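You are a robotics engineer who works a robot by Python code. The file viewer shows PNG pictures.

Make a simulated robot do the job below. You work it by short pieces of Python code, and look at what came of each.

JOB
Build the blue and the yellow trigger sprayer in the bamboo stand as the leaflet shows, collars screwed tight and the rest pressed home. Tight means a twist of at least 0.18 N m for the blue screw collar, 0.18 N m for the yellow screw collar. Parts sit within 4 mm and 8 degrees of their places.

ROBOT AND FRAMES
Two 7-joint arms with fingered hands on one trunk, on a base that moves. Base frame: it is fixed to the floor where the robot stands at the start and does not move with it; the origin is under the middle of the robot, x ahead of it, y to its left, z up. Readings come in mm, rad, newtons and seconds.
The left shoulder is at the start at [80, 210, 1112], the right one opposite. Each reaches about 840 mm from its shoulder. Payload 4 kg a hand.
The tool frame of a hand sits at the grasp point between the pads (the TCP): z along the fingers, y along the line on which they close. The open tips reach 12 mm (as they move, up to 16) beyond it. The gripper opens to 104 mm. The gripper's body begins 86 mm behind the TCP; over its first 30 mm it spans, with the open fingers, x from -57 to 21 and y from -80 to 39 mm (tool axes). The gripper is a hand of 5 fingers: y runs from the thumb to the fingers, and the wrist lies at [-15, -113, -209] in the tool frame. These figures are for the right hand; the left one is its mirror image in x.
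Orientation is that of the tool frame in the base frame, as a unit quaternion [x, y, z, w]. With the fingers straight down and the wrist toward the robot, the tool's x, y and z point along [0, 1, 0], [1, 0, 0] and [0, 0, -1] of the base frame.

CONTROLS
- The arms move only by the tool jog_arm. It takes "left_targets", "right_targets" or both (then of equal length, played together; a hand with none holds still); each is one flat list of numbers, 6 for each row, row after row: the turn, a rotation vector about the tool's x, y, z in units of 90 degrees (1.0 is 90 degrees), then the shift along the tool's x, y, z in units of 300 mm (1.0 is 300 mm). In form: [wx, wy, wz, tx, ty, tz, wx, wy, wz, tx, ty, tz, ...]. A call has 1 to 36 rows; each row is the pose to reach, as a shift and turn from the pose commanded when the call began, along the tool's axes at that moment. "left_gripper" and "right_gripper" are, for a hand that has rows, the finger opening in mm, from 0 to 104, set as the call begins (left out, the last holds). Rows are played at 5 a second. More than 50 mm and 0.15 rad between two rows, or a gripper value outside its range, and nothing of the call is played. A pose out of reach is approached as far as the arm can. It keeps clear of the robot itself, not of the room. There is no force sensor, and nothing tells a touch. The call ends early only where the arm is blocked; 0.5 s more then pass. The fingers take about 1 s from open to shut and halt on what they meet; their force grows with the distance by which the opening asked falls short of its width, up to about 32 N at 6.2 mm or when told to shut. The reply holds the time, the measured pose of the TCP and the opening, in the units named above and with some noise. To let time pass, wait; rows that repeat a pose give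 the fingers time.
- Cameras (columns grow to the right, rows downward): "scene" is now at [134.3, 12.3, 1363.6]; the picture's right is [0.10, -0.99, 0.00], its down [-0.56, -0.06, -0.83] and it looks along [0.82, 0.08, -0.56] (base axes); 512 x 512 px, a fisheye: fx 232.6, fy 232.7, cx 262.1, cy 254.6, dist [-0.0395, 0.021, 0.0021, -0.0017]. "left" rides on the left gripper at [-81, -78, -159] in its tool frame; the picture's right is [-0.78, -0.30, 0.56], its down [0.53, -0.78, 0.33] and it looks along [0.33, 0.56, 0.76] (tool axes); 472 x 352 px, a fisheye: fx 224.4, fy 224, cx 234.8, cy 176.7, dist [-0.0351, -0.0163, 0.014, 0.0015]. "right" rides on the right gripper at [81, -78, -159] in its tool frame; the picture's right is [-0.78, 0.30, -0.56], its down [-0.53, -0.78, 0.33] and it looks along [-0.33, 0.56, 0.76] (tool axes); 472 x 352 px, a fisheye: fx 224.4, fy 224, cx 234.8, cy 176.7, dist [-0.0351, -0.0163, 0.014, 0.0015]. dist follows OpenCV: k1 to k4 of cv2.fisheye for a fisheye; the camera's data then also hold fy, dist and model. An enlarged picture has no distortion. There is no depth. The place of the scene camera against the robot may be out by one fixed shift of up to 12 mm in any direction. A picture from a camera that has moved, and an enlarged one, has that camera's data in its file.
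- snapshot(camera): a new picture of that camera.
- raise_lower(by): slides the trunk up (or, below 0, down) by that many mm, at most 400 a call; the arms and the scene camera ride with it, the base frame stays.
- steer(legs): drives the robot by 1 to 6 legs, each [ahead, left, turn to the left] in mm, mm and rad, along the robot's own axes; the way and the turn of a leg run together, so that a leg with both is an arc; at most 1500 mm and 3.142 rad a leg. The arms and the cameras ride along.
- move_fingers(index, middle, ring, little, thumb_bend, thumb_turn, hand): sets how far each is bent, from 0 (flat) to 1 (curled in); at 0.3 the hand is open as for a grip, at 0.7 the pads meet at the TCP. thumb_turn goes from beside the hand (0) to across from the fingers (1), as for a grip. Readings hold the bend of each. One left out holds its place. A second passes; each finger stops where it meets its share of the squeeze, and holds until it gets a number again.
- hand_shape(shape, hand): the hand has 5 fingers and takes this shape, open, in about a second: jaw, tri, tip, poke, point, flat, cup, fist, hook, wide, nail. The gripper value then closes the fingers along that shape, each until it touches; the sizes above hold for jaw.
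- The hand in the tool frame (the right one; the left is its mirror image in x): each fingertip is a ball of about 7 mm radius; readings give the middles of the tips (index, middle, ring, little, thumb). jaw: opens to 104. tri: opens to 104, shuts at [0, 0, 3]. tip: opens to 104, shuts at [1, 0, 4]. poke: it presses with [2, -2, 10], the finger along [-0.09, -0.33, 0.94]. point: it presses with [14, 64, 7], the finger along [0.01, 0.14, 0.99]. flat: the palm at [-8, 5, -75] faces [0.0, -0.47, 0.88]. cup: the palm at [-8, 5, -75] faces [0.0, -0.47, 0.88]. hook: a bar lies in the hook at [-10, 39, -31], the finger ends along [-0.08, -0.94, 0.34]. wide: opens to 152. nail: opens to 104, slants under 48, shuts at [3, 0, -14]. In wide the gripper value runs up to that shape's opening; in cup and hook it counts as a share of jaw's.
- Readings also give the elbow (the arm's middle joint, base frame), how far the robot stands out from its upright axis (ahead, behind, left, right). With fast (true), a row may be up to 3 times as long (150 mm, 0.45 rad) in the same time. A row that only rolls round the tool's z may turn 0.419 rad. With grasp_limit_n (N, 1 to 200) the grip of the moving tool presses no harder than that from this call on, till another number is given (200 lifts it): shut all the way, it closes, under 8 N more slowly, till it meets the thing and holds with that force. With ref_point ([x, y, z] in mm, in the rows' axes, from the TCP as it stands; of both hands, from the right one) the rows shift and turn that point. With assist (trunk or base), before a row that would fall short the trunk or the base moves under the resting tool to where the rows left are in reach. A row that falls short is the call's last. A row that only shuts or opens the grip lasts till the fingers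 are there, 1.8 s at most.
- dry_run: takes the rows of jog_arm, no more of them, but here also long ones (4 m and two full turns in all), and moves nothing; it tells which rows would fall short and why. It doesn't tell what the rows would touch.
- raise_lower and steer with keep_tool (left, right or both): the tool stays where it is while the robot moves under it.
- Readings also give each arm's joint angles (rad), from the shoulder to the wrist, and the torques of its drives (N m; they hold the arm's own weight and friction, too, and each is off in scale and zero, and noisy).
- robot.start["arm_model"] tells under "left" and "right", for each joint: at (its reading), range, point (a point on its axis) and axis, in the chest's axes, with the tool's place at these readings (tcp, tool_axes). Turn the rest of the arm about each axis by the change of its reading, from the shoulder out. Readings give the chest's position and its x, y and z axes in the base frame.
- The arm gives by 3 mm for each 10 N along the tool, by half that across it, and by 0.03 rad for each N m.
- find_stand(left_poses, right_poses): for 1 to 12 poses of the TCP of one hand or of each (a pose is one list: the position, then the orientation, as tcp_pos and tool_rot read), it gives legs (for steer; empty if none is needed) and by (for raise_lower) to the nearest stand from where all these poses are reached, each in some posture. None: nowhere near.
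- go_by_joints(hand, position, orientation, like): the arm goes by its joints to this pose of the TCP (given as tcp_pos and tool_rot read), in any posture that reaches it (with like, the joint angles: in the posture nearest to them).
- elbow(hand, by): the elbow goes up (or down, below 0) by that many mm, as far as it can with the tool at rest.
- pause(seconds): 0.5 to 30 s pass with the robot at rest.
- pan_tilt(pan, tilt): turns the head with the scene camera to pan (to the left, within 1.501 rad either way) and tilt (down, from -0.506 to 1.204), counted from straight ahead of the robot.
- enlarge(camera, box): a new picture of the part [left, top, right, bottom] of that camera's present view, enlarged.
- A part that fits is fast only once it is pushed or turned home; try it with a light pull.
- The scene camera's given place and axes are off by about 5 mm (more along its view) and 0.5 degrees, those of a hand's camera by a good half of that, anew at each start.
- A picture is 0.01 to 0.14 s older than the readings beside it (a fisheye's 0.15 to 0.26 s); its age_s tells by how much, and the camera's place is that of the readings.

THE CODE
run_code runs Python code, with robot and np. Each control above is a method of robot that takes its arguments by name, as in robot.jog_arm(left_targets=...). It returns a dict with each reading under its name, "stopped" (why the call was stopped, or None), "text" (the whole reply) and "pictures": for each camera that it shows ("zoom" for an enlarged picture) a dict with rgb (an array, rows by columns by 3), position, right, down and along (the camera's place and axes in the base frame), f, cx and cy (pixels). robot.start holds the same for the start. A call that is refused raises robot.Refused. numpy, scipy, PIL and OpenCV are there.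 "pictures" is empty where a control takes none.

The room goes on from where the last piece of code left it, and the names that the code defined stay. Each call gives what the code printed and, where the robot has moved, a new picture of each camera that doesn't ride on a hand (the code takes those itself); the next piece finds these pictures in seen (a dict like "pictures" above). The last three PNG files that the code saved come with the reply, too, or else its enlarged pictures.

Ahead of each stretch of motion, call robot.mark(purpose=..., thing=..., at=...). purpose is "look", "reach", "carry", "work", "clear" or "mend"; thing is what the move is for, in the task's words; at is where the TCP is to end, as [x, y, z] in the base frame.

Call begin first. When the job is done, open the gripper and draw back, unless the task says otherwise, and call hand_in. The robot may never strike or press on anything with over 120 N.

Request:
begin()

```text
The code runs in /workdir/runs/start0.
t: 0.0
left_tcp_pos: [435.8, 284.3, 1168.9]
left_tool_rot: [0.707, 0.707, -0.001, 0.0]
left_opening: 103.5
left_shape: jaw
left_bend: [0.3, 0.3, 0.3, 0.3, 0.3, 0.97]
left_fingertips: [[-5.4, 57.9, 3.3], [10.5, 58.9, 4.4], [28.2, 60.0, -0.2], [43.7, 57.3, -19.7], [0.4, -58.7, 1.6]]
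left_joint angles: [1.005, 1.751, -0.599, 1.682, 1.428, -2.012, 0.607]
left_joint torques: [0.38, 12.37, 2.58, -0.94, -0.35, 0.52, 0.11]
left_elbow: [230.2, 469.4, 1150.1]
right_tcp_pos: [488.1, -72.5, 1188.5]
right_tool_rot: [0.707, 0.707, -0.002, 0.0]
right_opening: 103.6
right_shape: jaw
right_bend: [0.3, 0.3, 0.3, 0.3, 0.3, 0.97]
right_fingertips: [[6.4, 58.6, 3.6], [-10.8, 59.5, 3.9], [-27.9, 59.1, 0.0], [-43.4, 57.0, -18.9], [0.2, -60.2, 1.9]]
right_joint angles: [-0.888, 1.735, 0.567, 1.436, -1.227, -2.014, -0.386]
right_joint torques: [-0.73, 12.75, -3.51, 0.07, 0.34, 0.85, 0.16]
right_elbow: [259.7, 28.1, 1145.4]
trunk travel left (down, up): [-487.0, 353.0]
robot x, y, heading: [-1.9, 2.6, -0.002]
stands out: [564.0, 270.0, 544.0, 299.0]
chest position: [1.5, 2.9, 1112.9]
chest axes: [[1.0, 0.0, -0.0025], [0.0, 1.0, -0.0015], [0.0025, 0.0015, 1.0]]
head pan, tilt: [0.103, 0.593]
at 0 s; pictures: scene
```

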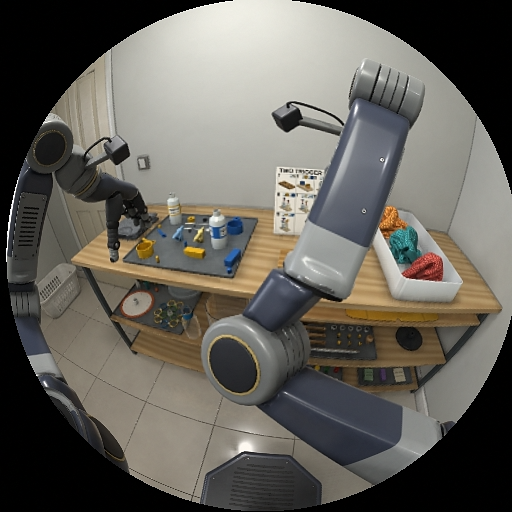

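```python
import json
print({k:(v if k not in('pictures','text') else None) for k,v in robot.start.items()})
print([m for m in dir(robot) if not m.startswith('_')])
from PIL import Image
def save(p,name):
    Image.fromarray(np.asarray(p['rgb']).astype('uint8')).save(name)
r=robot.enlarge(camera='scene',box=[120,175,270,295]); p=r['pictures']['zoom']; save(p,'a.png'); print({k:(v if k!='rgb' else v.shape) for k,v in p.items()})
r=robot.enlarge(camera='scene',box=[260,155,350,245]); save(r['pictures']['zoom'],'b.png')
r=robot.snapshot(camera='right'); save(r['pictures']['right'],'c.png')
```

```text
{'stopped': None, 'text': None, 't': 0.0, 'left_tcp_pos': [435.8, 284.3, 1168.9], 'left_tool_rot': [0.707, 0.707, -0.001, 0.0], 'left_opening': 103.5, 'left_shape': 'jaw', 'left_bend': [0.3, 0.3, 0.3, 0.3, 0.3, 0.97], 'left_fingertips': [[-5.4, 57.9, 3.3], [10.5, 58.9, 4.4], [28.2, 60.0, -0.2], [43.7, 57.3, -19.7], [0.4, -58.7, 1.6]], 'left_joint angles': [1.005, 1.751, -0.599, 1.682, 1.428, -2.012, 0.607], 'left_joint torques': [0.38, 12.37, 2.58, -0.94, -0.35, 0.52, 0.11], 'left_elbow': [230.2, 469.4, 1150.1], 'right_tcp_pos': [488.1, -72.5, 1188.5], 'right_tool_rot': [0.707, 0.707, -0.002, 0.0], 'right_opening': 103.6, 'right_shape': 'jaw', 'right_bend': [0.3, 0.3, 0.3, 0.3, 0.3, 0.97], 'right_fingertips': [[6.4, 58.6, 3.6], [-10.8, 59.5, 3.9], [-27.9, 59.1, 0.0], [-43.4, 57.0, -18.9], [0.2, -60.2, 1.9]], 'right_joint angles': [-0.888, 1.735, 0.567, 1.436, -1.227, -2.014, -0.386], 'right_joint torques': [-0.73, 12.75, -3.51, 0.07, 0.34, 0.85, 0.16], 'right_elbow': [259.7, 28.1, 1145.4], 'trunk travel left (down, up)': [-487.0, 353.0], 'robot x, y, heading': [-1.9, 2.6, -0.002], 'stands out': [564.0, 270.0, 544.0, 299.0], 'chest position': [1.5, 2.9, 1112.9], 'chest axes':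 [[1.0, 0.0, -0.0025], [0.0, 1.0, -0.0015], [0.0025, 0.0015, 1.0]], 'head pan, tilt': [0.103, 0.593], 'pictures': None, 'arm_model': {'left': {'at': [1.00444, 1.75004, -0.59778, 1.68197, 1.42733, -2.01324, 0.6072], 'range': [[-1.8675, 1.8675], [-1.15192, 2.16421], [-2.56563, 2.56563], [0.03491, 2.56563], [-2.86234, 2.86234], [-2.00713, 2.00713], [-3.00197, 3.00197]], 'point': [[77.1, 208.3, 70.6], [77.2, 208.4, 0.6], [124.7, 283.1, 16.9], [227.6, 465.9, 38.6], [248.2, 400.8, 108.9], [316.2, 295.3, 269.7], [358.4, 295.4, 214.0]], 'axis': [[-0.0025, -0.0015, 1.0], [0.8439, -0.5366, 0.0013], [-0.5275, -0.8301, -0.1808], [0.7527, -0.358, -0.5525], [-0.333, 0.5169, -0.7886], [-0.4545, -0.8207, -0.3461], [-0.6041, -0.0015, 0.7969]], 'slides': [False, False, False, False, False, False, False], 'tcp': [430.2, 280.7, 60.8], 'tool_axes': [[-0.0002, 1.0, 0.0017], [1.0, 0.0002, 0.0028], [0.0028, 0.0017, -1.0]]}, 'right': {'at': [-0.88837, 1.73556, 0.56706, 1.43658, -1.22697, -2.01341, -0.38502], 'range': [[-1.8675, 1.8675], [-1.15192, 2.16421], [-2.56563, 2.56563], [0.03491, 2.56563], [-2.86234, 2.86234], [-2.00713, 2.00713], [-3.00197, 3.00197]], 'point': [[77.1, -211.7, 70.0], [77.3, -211.6, 0.0], [133.2, -142.8, 15.0], [257.2, 26.9, 33.4], [284.9, -22.2, 113.6], [368.1, -91.8, 286.4], [410.4, -91.7, 230.6]], 'axis': [[0.0025, 0.0015, -1.0], [0.7761, -0.6307, 0.001], [0.6217, 0.7653, 0.1668], [0.7115, -0.4628, -0.5288], [0.4078, -0.341, 0.847], [-0.299, -0.9264, -0.229], [0.6049, 0.0016, -0.7963]], 'slides': [False, False, False, False, False, False, False], 'tcp': [482.4, -76.3, 77.6], 'tool_axes': [[0.0, 1.0, 0.002], [1.0, 0.0, 0.0039], [0.0039, 0.002, -1.0]]}}}
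['Refused', 'start']
{'position': array([ 134.3,   12.3, 1363.6]), 'right': array([ 0.1019, -0.9948,  0.0012]), 'down': array([-0.5588, -0.0583, -0.8272]), 'along': array([ 0.823 ,  0.0837, -0.5618]), 'f': 651.4, 'cx': 488.8, 'cy': 326.0, 'age_s': 0.212, 'rgb': (512, 512, 3)}
at 0 s; pictures: a.png, b.png, c.png
```

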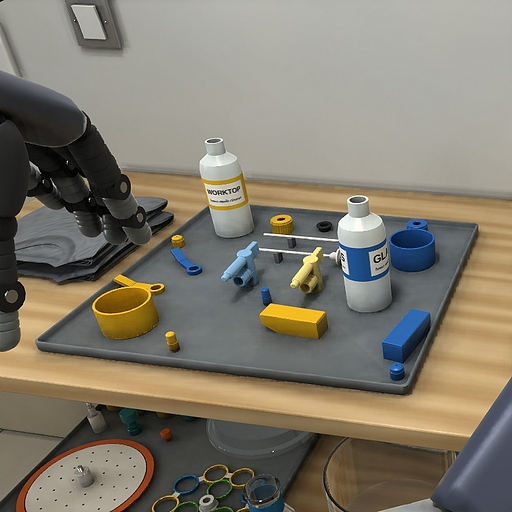

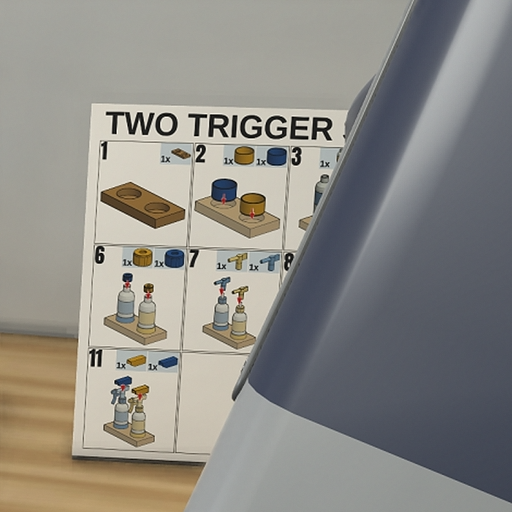

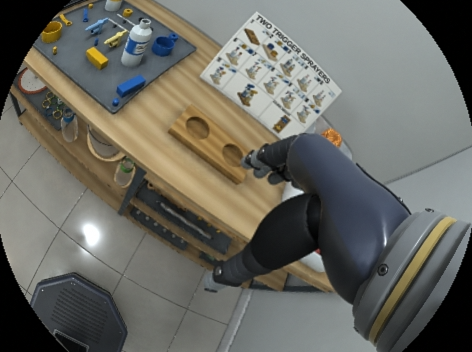

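```python
r=robot.enlarge(camera='right',box=[195,5,350,145]); save(r['pictures']['zoom'],'a.png'); p=r['pictures']['zoom'];print({k:(v if k!='rgb' else v.shape) for k,v in p.items()})
r=robot.snapshot(camera='left'); save(r['pictures']['left'],'b.png'); print({k:(v if k!='rgb' else v.shape) for k,v in r['pictures']['left'].items()})
print(r.keys())
r=robot.enlarge(camera='scene',box=[160,185,250,275]); save(r['pictures']['zoom'],'c.png')
```

```text
{'position': array([ 410. ,    8.1, 1348. ]), 'right': array([ 0.2972, -0.7753,  0.5574]), 'down': array([-0.7764, -0.536 , -0.3315]), 'along': array([ 0.5558, -0.3342, -0.7612]), 'f': 458.2, 'cx': 109.7, 'cy': 537.8, 'age_s': 0.241, 'rgb': (472, 472, 3)}
{'position': array([ 357.4,  203.1, 1329. ]), 'right': array([-0.2971, -0.7761, -0.5562]), 'down': array([-0.7773,  0.535 , -0.3311]), 'along': array([ 0.5545,  0.334 , -0.7622]), 'f': 224.4, 'cx': 234.8, 'cy': 176.7, 'fy': 224.0, 'dist': array([-0.0351, -0.0163,  0.014 ,  0.0015]), 'model': 'fisheye', 'age_s': 0.24, 'rgb': (352, 472, 3)}
dict_keys(['stopped', 'text', 'taken', 'pictures'])
at 0 s; pictures: a.png, b.png, c.png
```

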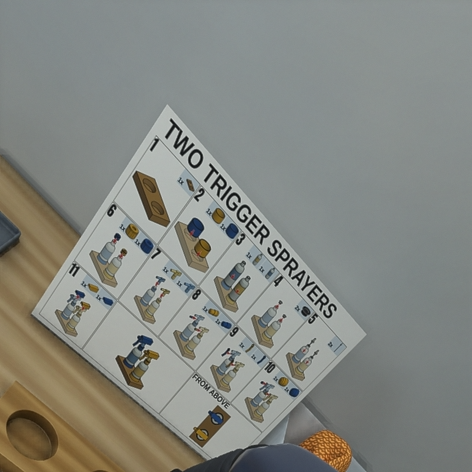

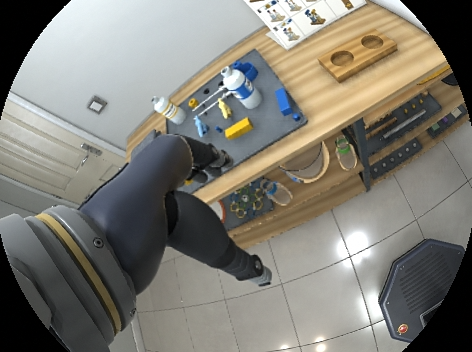

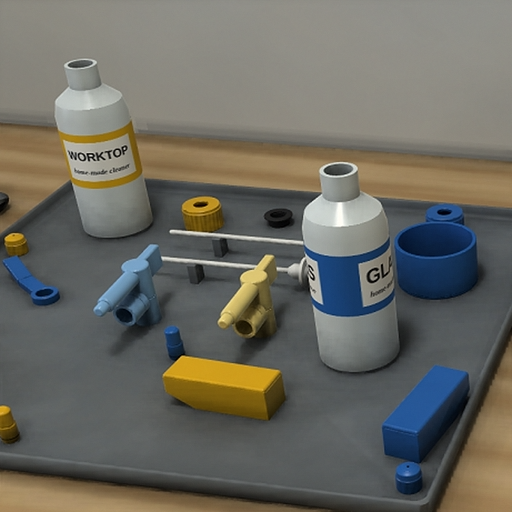

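```python
import cv2
from scipy.spatial.transform import Rotation as Rot
np.set_printoptions(precision=2,suppress=True,linewidth=160)
def camR(p): return np.array([p['right'],p['down'],p['along']],float)
def proj(p,X):
    X=np.atleast_2d(np.array(X,float)); c=(X-p['position'])@camR(p).T
    if p.get('model')=='fisheye':
        r=np.hypot(c[:,0],c[:,1]); th=np.arctan2(r,c[:,2]); k=p['dist']
        td=th*(1+k[0]*th**2+k[1]*th**4+k[2]*th**6+k[3]*th**8); s=td/np.maximum(r,1e-9)
        return np.c_[p['f']*c[:,0]*s+p['cx'],p['fy']*c[:,1]*s+p['cy']]
    return np.c_[p['f']*c[:,0]/c[:,2]+p['cx'],p['f']*c[:,1]/c[:,2]+p['cy']]
def ray(p,uv):
    u,v=uv
    if p.get('model')=='fisheye':
        x=(u-p['cx'])/p['f'];y=(v-p['cy'])/p['fy'];td=np.hypot(x,y);th=td;k=p['dist']
        for _ in range(20): th=td/(1+k[0]*th**2+k[1]*th**4+k[2]*th**6+k[3]*th**8)
        s=np.sin(th)/max(td,1e-9); d=np.array([x*s,y*s,np.cos(th)])
    else: d=np.array([(u-p['cx'])/p['f'],(v-p['cy'])/p['f'],1.])
    d=camR(p).T@d; return d/np.linalg.norm(d)
def onz(p,uv,z):
    d=ray(p,uv); return p['position']+d*(z-p['position'][2])/d[2]
def tri(obs):
    A=np.zeros((3,3));b=np.zeros(3)
    for p,uv in obs:
        d=ray(p,uv);M=np.eye(3)-np.outer(d,d);A+=M;b+=M@p['position']
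    X=np.linalg.solve(A,b)
    return X,[round(float(np.linalg.norm(np.cross(X-p['position'],ray(p,uv)))),1) for p,uv in obs]
def zoom(cam,box):
    return robot.enlarge(camera=cam,box=[int(round(b)) for b in box])['pictures']['zoom']
def snap(cam): return robot.snapshot(camera=cam)['pictures'][cam]
def warp(p,O,U,V,w,h):
    # picture of plane: pixel (i,j)-> O+U*i+V*j
    I,J=np.meshgrid(np.arange(w),np.arange(h)); X=O+I.reshape(-1,1)*U+J.reshape(-1,1)*V
    uv=proj(p,X).astype('float32').reshape(h,w,2)
    im=cv2.remap(np.asarray(p['rgb']).astype('uint8'),uv[...,0],uv[...,1],cv2.INTER_CUBIC)
    H,W=p['rgb'].shape[:2]
    return im,(uv[...,0]>1)&(uv[...,0]<W-2)&(uv[...,1]>1)&(uv[...,1]<H-2)
zr=zoom('right',[195,5,350,145]); zs=zoom('scene',[260,155,350,245])
TL,e=tri([(zr,(168,104)),(zs,(91,103))]);print(TL,e)
BL,e=tri([(zr,(31,314)),(zs,(72,456))]);print(BL,e)
print(ray(zr,(367,335)))
S0=snap('scene');R0=snap('right');L0=snap('left')
```

```text
[1144.64   50.41 1140.17] [1.1, 1.1]
[1005.13   50.15  880.21] [1.2, 1.2]
[ 0.87 -0.43 -0.25]
at 0 s; pictures: 008_zoom.png, 009_zoom.png
```

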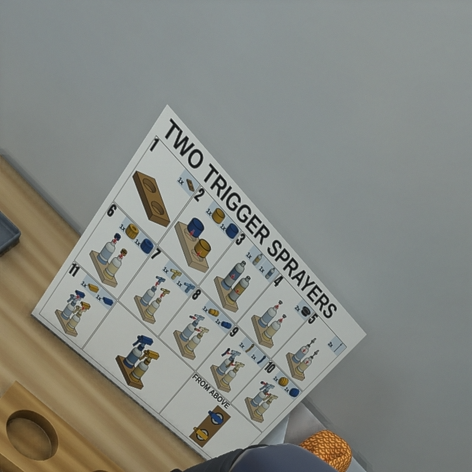

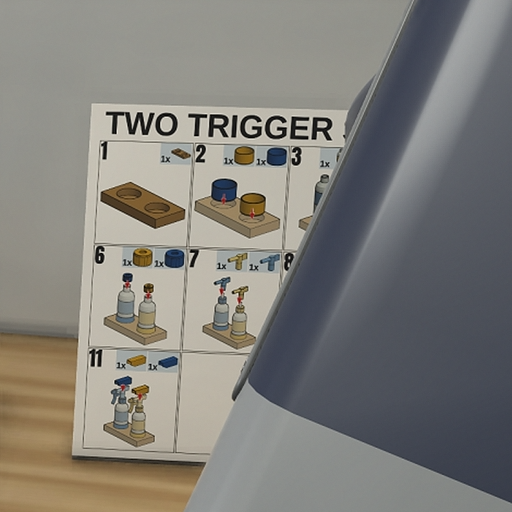

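```python
TR=onz(zr,(367,335),TL[2]);print(TR)
U=(TR-TL);V=(BL-TL);print(np.linalg.norm(U),np.linalg.norm(V))
def mosaic(cam,base,O,U,V,w,h,tile=60):
    # take zooms that cover plane patch
    cs=np.array([O+U*i+V*j for i in np.linspace(0,w,12) for j in np.linspace(0,h,12)])
    uv=proj(base,cs); H,W=base['rgb'].shape[:2]
    lo=np.maximum(uv.min(0)-3,0);hi=np.minimum(uv.max(0)+3,[W,H])
    out=np.zeros((h,w,3));wt=np.zeros((h,w))
    nx=int(np.ceil((hi[0]-lo[0])/(tile*.75)));ny=int(np.ceil((hi[1]-lo[1])/(tile*.75)))
    for i in range(nx):
        for j in range(ny):
            c=lo+(hi-lo)*np.array([(i+.5)/nx,(j+.5)/ny])
            if np.min(np.linalg.norm(uv-c,axis=1))>tile*.7: continue
            c=np.clip(c,tile/2,[W-tile/2,H-tile/2])
            z=zoom(cam,[c[0]-tile/2,c[1]-tile/2,c[0]+tile/2,c[1]+tile/2])
            im,m=warp(z,O,U,V,w,h); d=cv2.distanceTransform(np.pad(m,1,mode='edge').astype('uint8'),cv2.DIST_L2,3)[1:-1,1:-1]; d=np.minimum(d,1e3)**2
            out+=im*d[...,None];wt+=d
    return (out/np.maximum(wt,1e-6)[...,None]).astype('uint8')
im=mosaic('right',R0,TL,U/1500,V/1050,1500,1050,tile=64)
Image.fromarray(im).save('a.png')
```

```text
[1145.12 -358.88 1140.17]
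409.2981700484461 295.0289093152756
at 0 s; pictures: a.png
```

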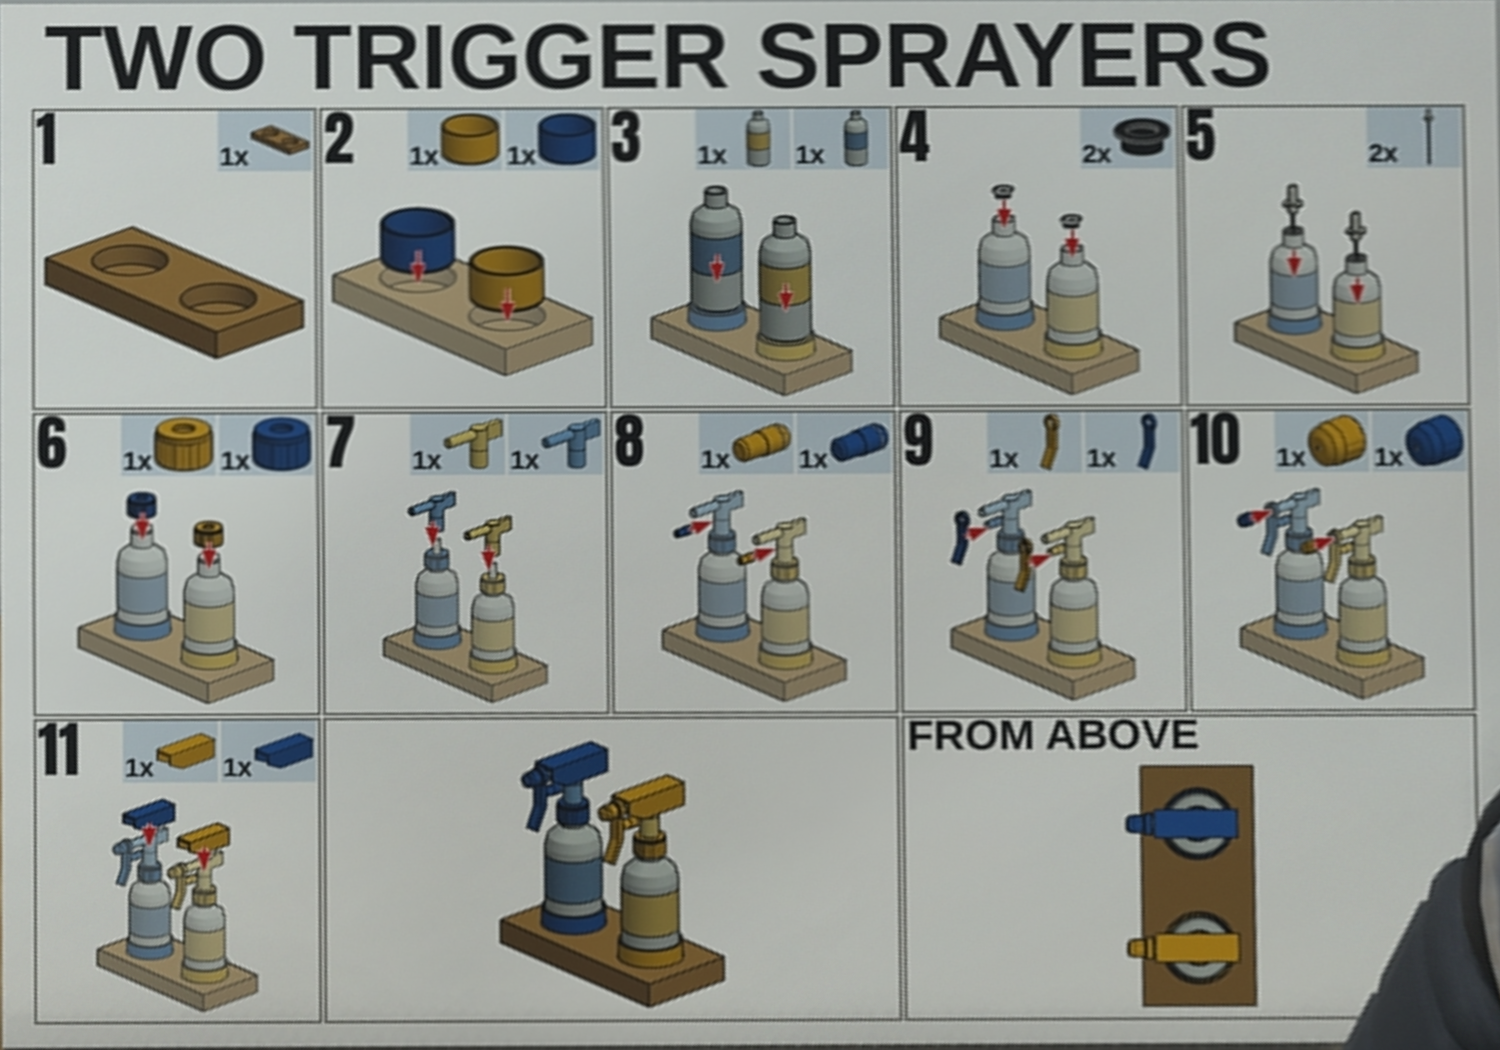

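```python
import time
zr=zoom('right',[30,0,200,140]);zl=zoom('left',[150,40,320,180]);zs=zoom('scene',[120,175,270,295])
save(zr,'a.png');save(zl,'b.png');save(zs,'c.png')
```

```text
at 0 s; pictures: a.png, b.png, c.png
```

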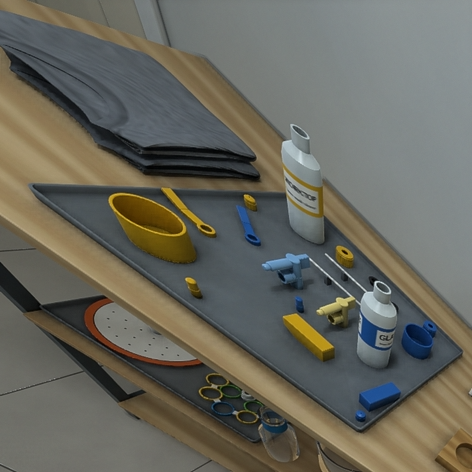

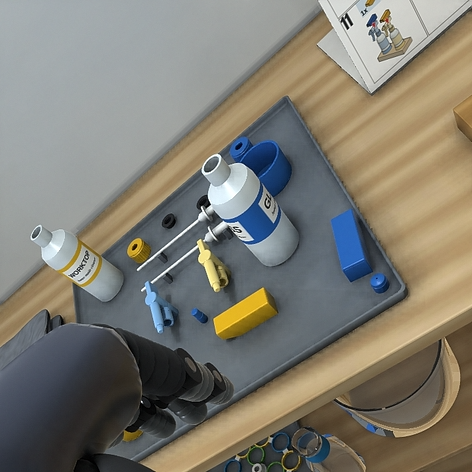

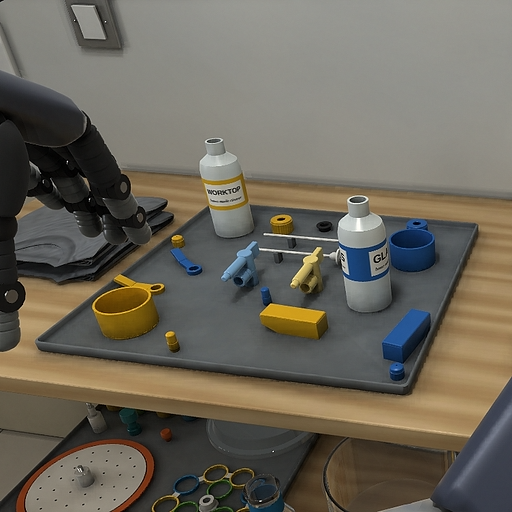

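```python
for n,o in dict(bluetop=[(zr,(382,286)),(zl,(212,164)),(zs,(358,200))],yeltop=[(zr,(299,130)),(zl,(36,233)),(zs,(214,141))],bnoz=[(zr,(360,414)),(zl,(378,280)),(zs,(397,367))],ycol=[(zr,(344,251)),(zl,(135,247)),(zs,(281,218))],matc=[(zr,(461,353)),(zl,(287,96)),(zs,(478,224))]).items():
    print(n,*tri(o))
Z0=880
def top(cam,base,x0,x1,y0,y1,z,s=2.0,tile=64):
    # picture up=+x, right=-y
    return mosaic(cam,base,np.array([x1,y1,z],float),np.array([0,-1/s,0]),np.array([-1/s,0,0]),int((y1-y0)*s),int((x1-x0)*s),tile)
def grid(im,x1,y1,s,step=50):
    im=im.copy();h,w=im.shape[:2]
    for x in np.arange(np.floor(x1/step)*step,x1-h/s,-step):
        v=int((x1-x)*s);cv2.line(im,(0,v),(12,v),(255,0,0),1);cv2.putText(im,str(int(x)),(14,v+4),0,0.4,(255,0,0),1)
        for y in np.arange(np.floor(y1/step)*step,y1-w/s,-step): cv2.drawMarker(im,(int((y1-y)*s),v),(255,0,0),0,5)
    for y in np.arange(np.floor(y1/step)*step,y1-w/s,-step):
        u=int((y1-y)*s);cv2.putText(im,str(int(y)),(u-12,14),0,0.4,(255,0,0),1)
    return im
```

```text
bluetop [ 876.75  252.12 1033.83] [3.4, 5.2, 1.9]
yeltop [1058.55  522.17 1037.6 ] [3.3, 6.5, 4.2]
bnoz [725.04 180.14 892.97] [1.5, 2.4, 1.4]
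ycol [1060.71  441.27  914.26] [3.6, 6.1, 3.9]
matc [1100.85  130.05  899.07] [1.7, 3.5, 4.5]
at 0 s; pictures: none, as the robot has not moved
```

```python
a=top('scene',S0,660,1150,100,640,885,s=2.4,tile=70);Image.fromarray(grid(a,1150,640,2.4)).save('a.png')
a=top('left',L0,660,1150,100,640,885,s=2.4,tile=64);Image.fromarray(grid(a,1150,640,2.4)).save('b.png')
a=top('right',R0,600,1050,-330,200,905,s=2.4,tile=64);Image.fromarray(grid(a,1050,200,2.4)).save('c.png')
```

```text
at 0 s; pictures: a.png, b.png, c.png
```

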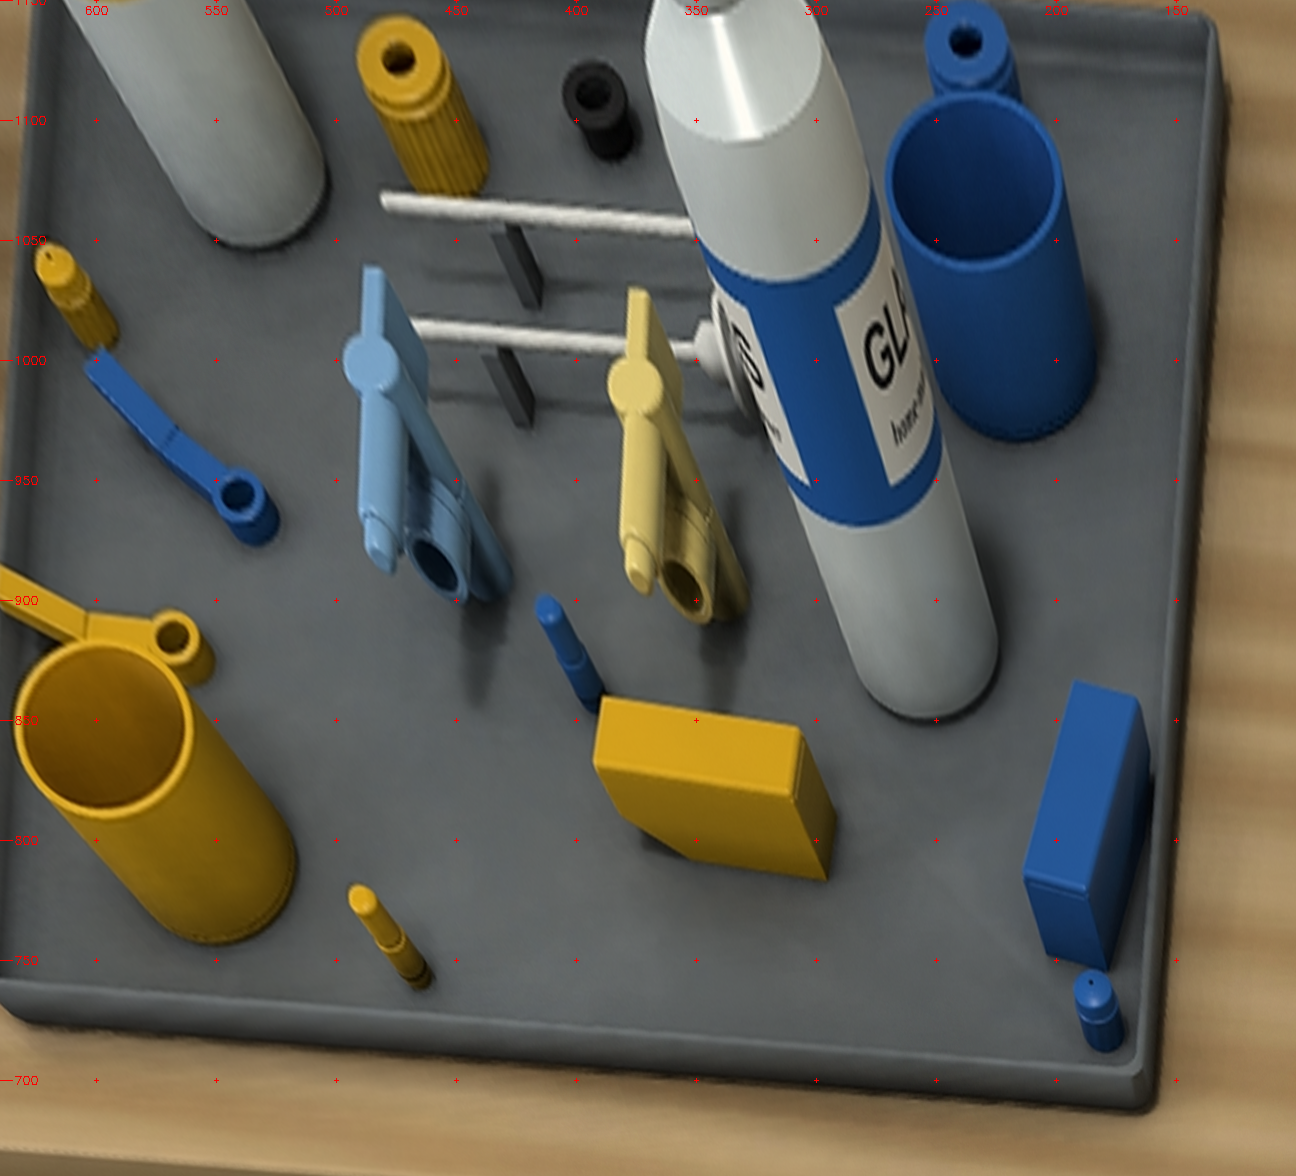

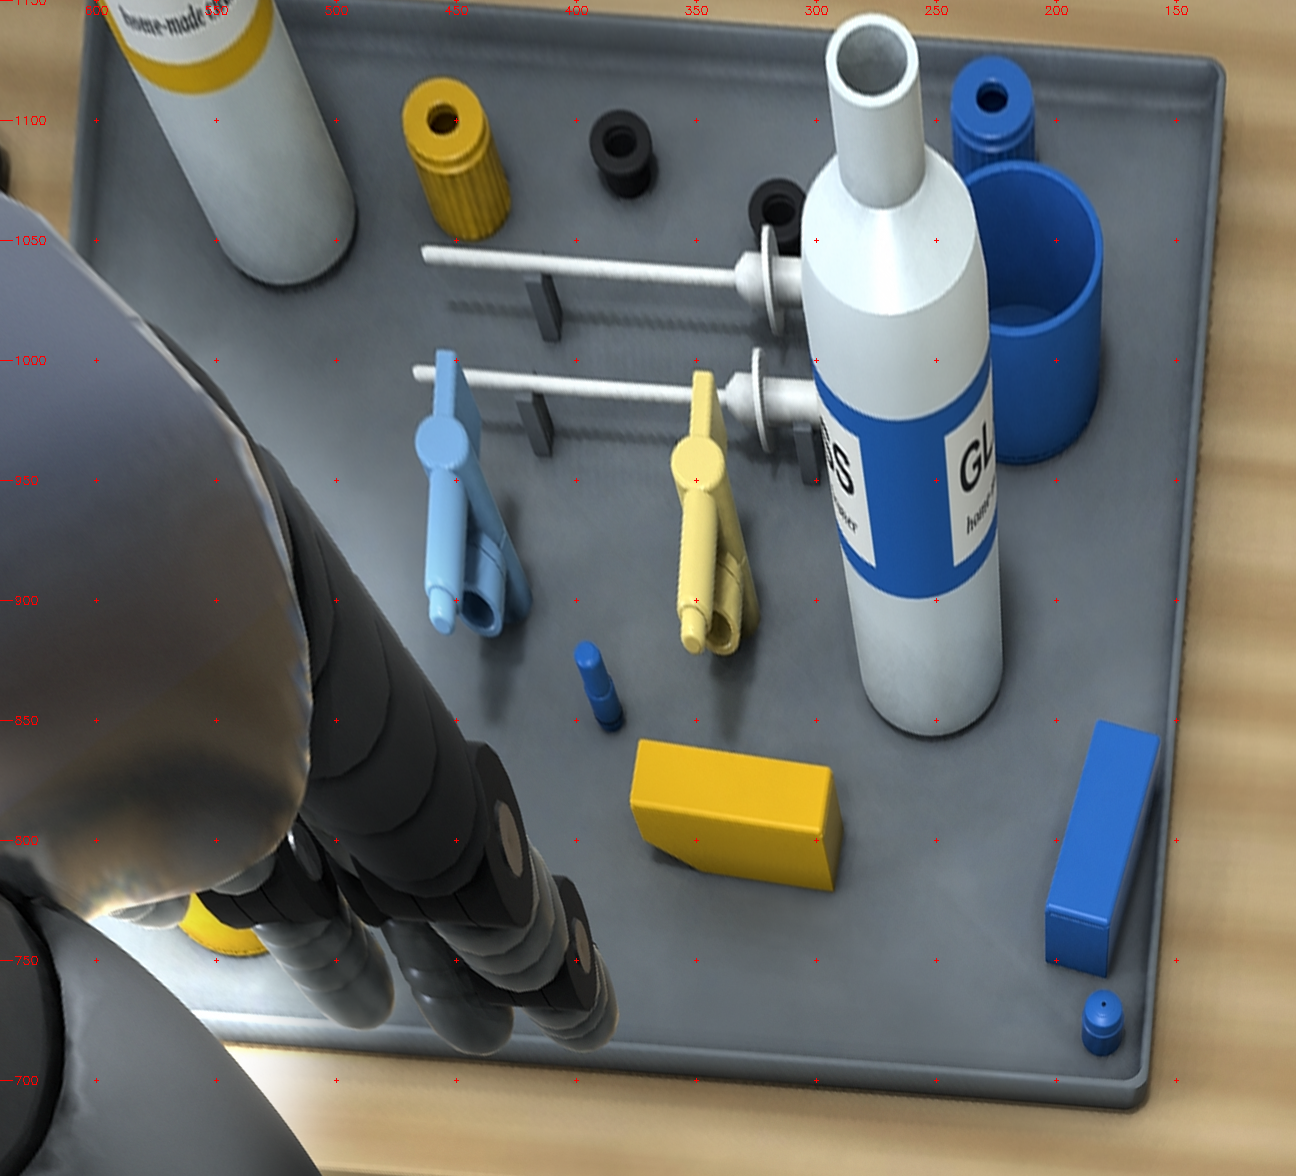

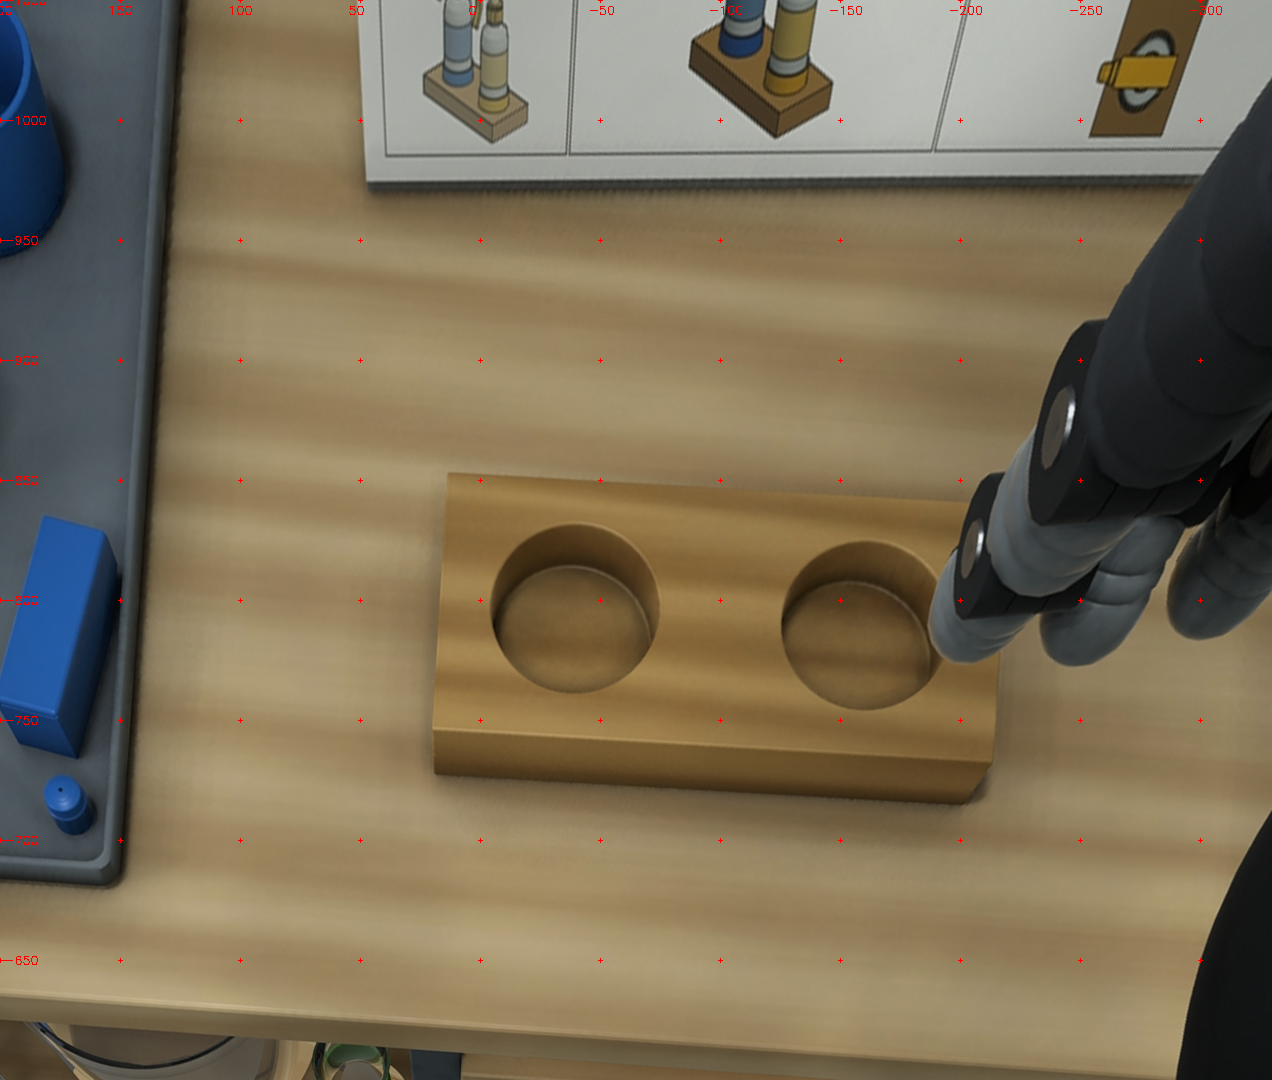

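```python
zr=zoom('right',[20,250,140,352]);zl=zoom('left',[360,225,472,352]);zs=zoom('scene',[190,420,330,512])
save(zr,'a.png');save(zl,'b.png');save(zs,'c.png')
```

```text
at 0 s; pictures: a.png, b.png, c.png
```

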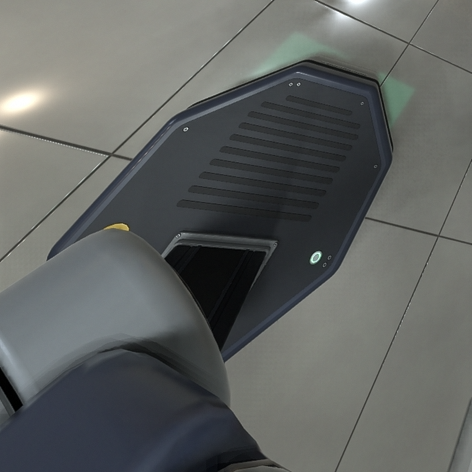

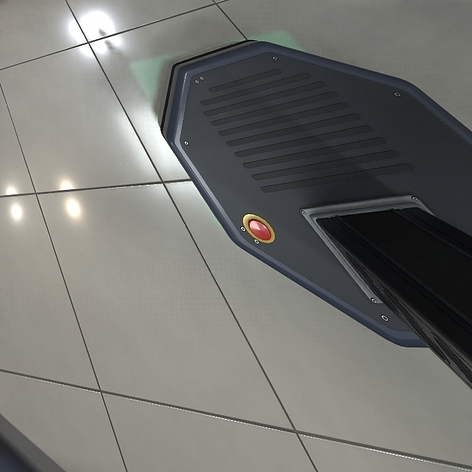

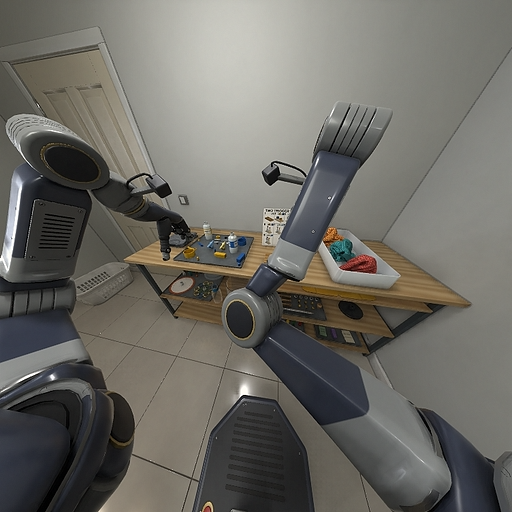

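```python
print('screw front L',tri([(zr,(298,84)),(zl,(202,78))]))
print('screw front R',tri([(zr,(362,103)),(zl,(275,58))]))
print('corner FL',tri([(zr,(305,62)),(zl,(175,64))]))
print('corner FR',tri([(zr,(378,81)),(zl,(252,41))]))
zr=zoom('right',[60,90,270,300]);zl=zoom('left',[250,20,460,230])
save(zr,'a.png');save(zl,'b.png')
```

```text
screw front L (array([217.36,  72.11, 262.77]), [2.0, 2.0])
screw front R (array([211.3 , -93.41, 247.42]), [1.5, 1.5])
corner FL (array([256.74,  97.21, 192.99]), [4.8, 4.8])
corner FR (array([ 251.65, -110.79,  141.07]), [0.7, 0.7])
at 0 s; pictures: a.png, b.png
```

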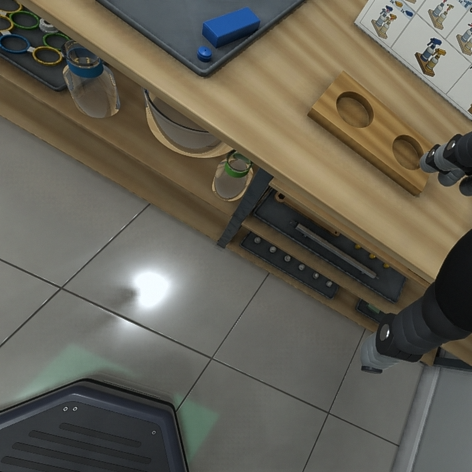

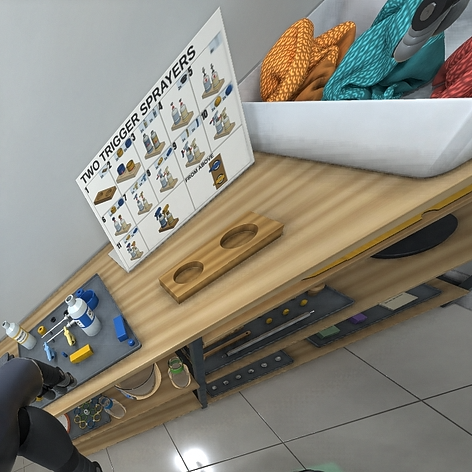

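```python
print('leg foot',tri([(zr,(221,247)),(zl,(204,407))]))
print('stand FL top',tri([(zr,(309,108)),(zl,(179,297))]))
print('stand BL top',tri([(zr,(343,71)),(zl,(158,281))]))
print('stand FR top',tri([(zr,(425,187)),(zl,(285,226))]))
print('holeL',tri([(zr,(355,109)),(zl,(188,272))]))
print('holeR',tri([(zr,(409,153)),(zl,(239,237))]))
for uv in [(372,262),(392,298),(461,284),(391,208),(432,238)]: print('basket',onz(S0,uv,1000))
for uv in [(72,262),(250,298),(498,311),(400,309)]: print('edge',onz(S0,uv,880))
AM=robot.start['arm_model']
def fk_chest(hand,q,links=False):
    m=AM[hand];R=np.eye(3);t=np.zeros(3);pts=[];axs=[]
    for i in range(7):
        a=np.array(m['axis'][i]);a=a/np.linalg.norm(a);p=np.array(m['point'][i])
        pts.append(R@p+t);axs.append(R@a)
        Ri=Rot.from_rotvec(a*(q[i]-m['at'][i])).as_matrix()
        t=R@(p-Ri@p)+t;R=R@Ri
    P=R@np.array(m['tcp'])+t;T=R@np.array(m['tool_axes']).T
    return (P,T,np.array(pts),np.array(axs)) if links else (P,T)
for h in('left','right'):
    P,T,pts,axs=fk_chest(h,AM[h]['at'],True);print(np.linalg.norm(np.diff(np.r_[pts,[P]],axis=0),axis=1));print((pts-P)@T);print(axs@T)
    print(fk_chest(h,np.zeros(7),True))
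```

```text
leg foot (array([687.33,  19.49,   9.15]), [4.0, 4.0])
stand FL top (array([744.36,  22.27, 899.12]), [1.4, 1.4])
stand BL top (array([879.01,  12.11, 871.41]), [4.4, 4.4])
stand FR top (array([ 757.61, -230.7 ,  874.35]), [8.8, 8.8])
holeL (array([806.11, -40.44, 891.09]), [2.1, 2.1])
holeR (array([ 807.35, -172.13,  878.34]), [2.8, 2.8])
basket [ 662.02 -253.77 1000.  ]
basket [ 512.66 -267.4  1000.  ]
basket [ 569.71 -562.41 1000.  ]
basket [1132.56 -515.33 1000.  ]
basket [ 856.81 -604.11 1000.  ]
edge [689.77 959.87 880.  ]
edge [613.59  96.56 880.  ]
edge [ 545.12 -882.64  880.  ]
edge [ 587.6  -373.23  880.  ]
[ 70.    90.01 210.89  98.   203.99  69.88 169.83]
[[ -72.31 -353.09  -10.91]
 [ -72.33 -353.18   59.09]
 [   2.39 -305.62   43.05]
 [ 185.2  -202.63   21.95]
 [ 120.22 -181.84  -48.41]
 [  14.98 -113.41 -209.19]
 [  14.97  -71.37 -153.38]]
[[ 0.    0.   -1.  ]
 [-0.54  0.84  0.  ]
 [-0.83 -0.53  0.18]
 [-0.36  0.75  0.55]
 [ 0.52 -0.34  0.79]
 [-0.82 -0.46  0.34]
 [-0.   -0.6  -0.8 ]]
(array([  43.82,  194.68, -834.72]), array([[ 0. ,  0.8, -0.6],
       [ 1. ,  0. ,  0. ],
       [ 0. , -0.6, -0.8]]), array([[  77.1 ,  208.3 ,   70.6 ],
       [  77.23,  208.47,    0.6 ],
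       [  77.48,  208.58,  -89.41],
       [  58.03,  208.88, -299.4 ],
       [  78.2 ,  209.05, -395.31],
       [  78.57,  209.33, -599.29],
       [  78.73,  209.41, -669.17]]), array([[-0., -0.,  1.],
       [-0., -1., -0.],
       [-0., -0.,  1.],
       [-0., -1., -0.],
       [-0., -0.,  1.],
       [-0., -1., -0.],
       [-0., -0.,  1.]]))
[ 70.    89.91 210.98  98.03 204.03  70.02 169.79]
[[-135.42 -405.33    5.75]
 [-135.46 -405.4    75.75]
 [ -66.63 -349.44   61.11]
 [ 103.11 -225.37   43.53]
 [  54.17 -197.36  -36.66]
 [ -15.08 -113.49 -209.28]
 [ -15.09  -71.4  -153.31]]
[[-0.   -0.    1.  ]
 [-0.63  0.78  0.  ]
 [ 0.77  0.62 -0.16]
 [-0.46  0.71  0.53]
 [-0.34  0.41 -0.85]
 [-0.93 -0.3   0.23]
 [ 0.    0.6   0.8 ]]
(array([  44.12, -195.39, -835.43]), array([[ 0. ,  0.8, -0.6],
       [ 1. ,  0. ,  0. ],
       [ 0. , -0.6, -0.8]]), array([[  77.1 , -211.7 ,   70.  ],
       [  77.29, -211.62,   -0.  ],
       [  77.52, -211.49,  -89.91],
       [  58.06, -211.14, -299.99],
       [  78.3 , -211.03, -395.9 ],
       [  78.82, -210.77, -599.93],
       [  78.93, -210.71, -669.95]]), array([[ 0.,  0., -1.],
       [ 0., -1., -0.],
       [ 0.,  0., -1.],
       [ 0., -1., -0.],
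       [ 0.,  0., -1.],
       [ 0., -1., -0.],
       [ 0.,  0., -1.]]))
at 0 s; pictures: none, as the robot has not moved
```

```python
from scipy.optimize import least_squares
def unit(v): v=np.array(v,float);return v/np.linalg.norm(v)
def frame(z,y):
    z=unit(z);y=np.array(y,float);y=unit(y-z*(y@z));return np.c_[np.cross(y,z),y,z]
def down(yaw_deg,tilt=0):
    a=np.radians(yaw_deg);t=np.radians(tilt);f=np.array([np.cos(a),np.sin(a),0])
    return frame(f*np.sin(t)+np.array([0,0,-np.cos(t)]),f*np.cos(t)+np.array([0,0,np.sin(t)]))
def ik(hand,P,T,chest,q0=None,w=0.02):
    cp,cR=chest;Pc=cR.T@(np.array(P,float)-cp);Tc=cR.T@T
    rg=np.array(AM[hand]['range']);q0=np.clip(np.array(AM[hand]['at'] if q0 is None else q0),rg[:,0]+.02,rg[:,1]-.02)
    mid=rg.mean(1);half=(rg[:,1]-rg[:,0])/2
    def f(q):
        p,t=fk_chest(hand,q);return np.r_[(p-Pc)/10,Rot.from_matrix(t@Tc.T).as_rotvec()*20,w*(q-q0),0.15*((q-mid)/half)**6]
    s=least_squares(f,q0,bounds=(rg[:,0],rg[:,1]),max_nfev=60)
    p,t,pts,_=fk_chest(hand,s.x,True)
    return s.x,np.linalg.norm(p-Pc),np.linalg.norm(Rot.from_matrix(t@Tc.T).as_rotvec()),pts@cR.T+cp
def chest_at(x,y,h,z): return np.array([x+3,y,z]),Rot.from_euler('z',h).as_matrix()
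tests=[('left','ycup',[785,550,915],down(30)),('right','bcup',[995,215,915],down(60)),('left','ybot',[1062,525,1015],down(20)),
('left','gask',[1078,380,892],down(10)),('left','ycol',[1065,443,900],down(15)),('left','bcol',[1085,222,900],down(-5)),('left','ynoz',[1005,590,895],down(28)),
('left','Yplace',[795,-165,920],down(-45)),('left','Ytop',[795,-165,1140],down(-45)),('left','Btop',[800,-40,1140],down(-40)),('left','Btop90',[800,-40,1140],down(-90)),('left','Ytop90',[795,-165,1140],down(-90)),
('left','Btop0',[800,-40,1140],down(0)),('left','Ytop0',[795,-165,1140],down(0)),('left','tubeB',[800,-40,1200],frame([0.5,-1,0],[1,.5,0])),('left','tubeY',[795,-165,1200],frame([0.5,-1,0],[1,.5,0])),
('right','Ytop',[795,-165,1060],down(0)),('right','Ytop+70',[795,-165,1060],down(70)),('right','Ytop-70',[795,-165,1060],down(-70))]
for z in(1112,1200):
  ch=chest_at(320,70,-0.05,z);print(z)
  for h,n,P,T in tests:
    q,e,a,pts=ik(h,P,T,ch);print(' ',h,n,q,round(e,1),round(a,2),pts[3].round())
```

```text
1112
  left ycup [ 1.47  1.05 -1.01  1.74  0.74 -1.57  0.45] 0.0 0.0 [433. 528. 954.]
  right bcup [-0.49  1.57  1.01  0.03 -0.59 -1.04 -0.74] 7.9 0.04 [ 654.   -2. 1103.]
  left ybot [ 0.5   1.71 -0.84  0.14  0.86 -1.16  0.01] 0.1 0.0 [ 673.  418. 1142.]
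  left gask [ 0.49  1.4  -1.07  0.59  0.89 -1.07  0.28] 0.0 0.0 [ 670.  415. 1053.]
  left ycol [ 0.53  1.35 -0.78  0.59  0.65 -1.14  0.21] 0.0 0.0 [ 661.  421. 1034.]
  left bcol [ 0.25  1.42 -1.06  0.58  0.92 -1.08  0.24] 0.0 0.0 [ 696.  351. 1058.]
  left ynoz [ 0.78  1.33 -0.79  0.61  0.66 -1.14  0.2 ] 0.0 0.0 [ 616.  477. 1029.]
  left Yplace [-0.2   1.43 -1.31  1.21  0.96 -1.25  0.67] 0.0 0.0 [ 702.  219. 1067.]
  left Ytop [-0.38  1.82 -0.98  0.88  1.07 -1.6   0.43] 0.0 0.0 [ 685.  168. 1175.]
  left Btop [ 0.06  1.85 -1.02  1.3   1.32 -1.64  0.57] 0.0 0.0 [ 702.  295. 1185.]
  left Btop90 [ 0.05  1.81 -0.99  0.98  1.78 -1.61 -0.44] 0.0 0.0 [ 704.  291. 1174.]
  left Ytop90 [-0.41  1.83 -0.86  0.54  1.43 -1.6  -0.51] 0.0 0.0 [ 680.  158. 1178.]
  left Btop0 [-0.1   2.01 -1.27  1.21  1.23 -1.85  1.26] 0.0 0.0 [ 684.  253. 1235.]
  left Ytop0 [-0.61  1.95 -1.31  0.65  0.96 -1.81  1.13] 0.0 0.0 [ 645.  118. 1219.]
  left tubeB [-0.13  0.95 -0.64  2.07 -0.11 -1.4   2.11] 0.0 0.0 [645. 245. 927.]
  left tubeY [-0.51  1.04 -0.61  1.71 -0.39 -1.33  2.23] 0.0 0.0 [630. 152. 947.]
  right Ytop [-0.88  1.8   1.13  1.83 -1.36 -1.6  -1.01] 0.0 0.0 [ 574.   84. 1173.]
  right Ytop+70 [-0.48  2.1   1.62  1.4  -1.55 -1.97 -2.06] 0.0 0.0 [ 615.  -19. 1265.]
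  right Ytop-70 [-1.02  1.64  1.06  1.58 -1.99 -1.52  0.49] 0.0 0.0 [ 546.  111. 1123.]
1200
  left ycup [ 1.28  0.6  -0.7   1.71  0.36 -1.51  0.13] 0.0 0.0 [451. 427. 945.]
  right bcup [-0.49  1.43  1.01  0.03 -0.55 -0.9  -0.81] 10.7 0.05 [ 649.   -3. 1147.]
  left ybot [ 0.55  1.48 -0.7   0.32  0.67 -1.09  0.06] 0.0 0.0 [ 666.  428. 1160.]
  left gask [ 0.45  1.25 -1.02  0.5   0.79 -0.91  0.25] 0.0 0.0 [ 664.  399. 1098.]
  left ycol [ 0.55  1.27 -1.02  0.52  0.8  -0.93  0.25] 0.0 0.0 [ 651.  425. 1102.]
  left bcol [ 0.22  1.27 -1.02  0.51  0.82 -0.92  0.21] 0.0 0.0 [ 687.  339. 1102.]
  left ynoz [ 0.76  1.21 -0.82  0.53  0.64 -0.96  0.19] 0.0 0.0 [ 610.  466. 1083.]
  left Yplace [-0.21  1.22 -1.32  1.19  0.78 -1.13  0.67] 0.0 0.0 [ 687.  222. 1095.]
  left Ytop [-0.27  1.68 -1.15  1.09  1.11 -1.45  0.56] 0.0 0.0 [ 700.  198. 1224.]
  left Btop [ 0.14  1.7  -1.17  1.48  1.26 -1.48  0.67] 0.0 0.0 [ 706.  321. 1232.]
  left Btop90 [ 0.14  1.64 -1.09  1.18  1.74 -1.45 -0.43] 0.0 0.0 [ 708.  318. 1212.]
  left Ytop90 [-0.28  1.65 -1.02  0.8   1.52 -1.43 -0.45] 0.0 0.0 [ 700.  194. 1215.]
  left Btop0 [-0.03  1.89 -1.4   1.4   1.21 -1.72  1.42] 0.0 0.0 [ 697.  270. 1292.]
  left Ytop0 [-0.49  1.85 -1.49  0.89  1.1  -1.69  1.34] 0.0 0.0 [ 668.  143. 1283.]
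  left tubeB [-0.16  0.54 -0.62  2.1  -0.32 -1.1   2.04] 0.0 0.0 [552. 256. 936.]
  left tubeY [-0.51  0.75 -0.6   1.74 -0.58 -1.14  2.31] 0.0 0.0 [580. 181. 971.]
  right Ytop [-0.91  1.65  1.34  1.96 -1.15 -1.45 -1.1 ] 0.0 0.0 [ 570.   95. 1219.]
  right Ytop+70 [-0.47  1.98  1.76  1.51 -1.49 -1.82 -2.22] 0.0 0.0 [ 632.  -16. 1323.]
  right Ytop-70 [-1.02  1.34  1.08  1.69 -1.72 -1.52  0.53] 0.0 0.0 [ 540.  103. 1122.]
at 0 s; pictures: none, as the robot has not moved
```

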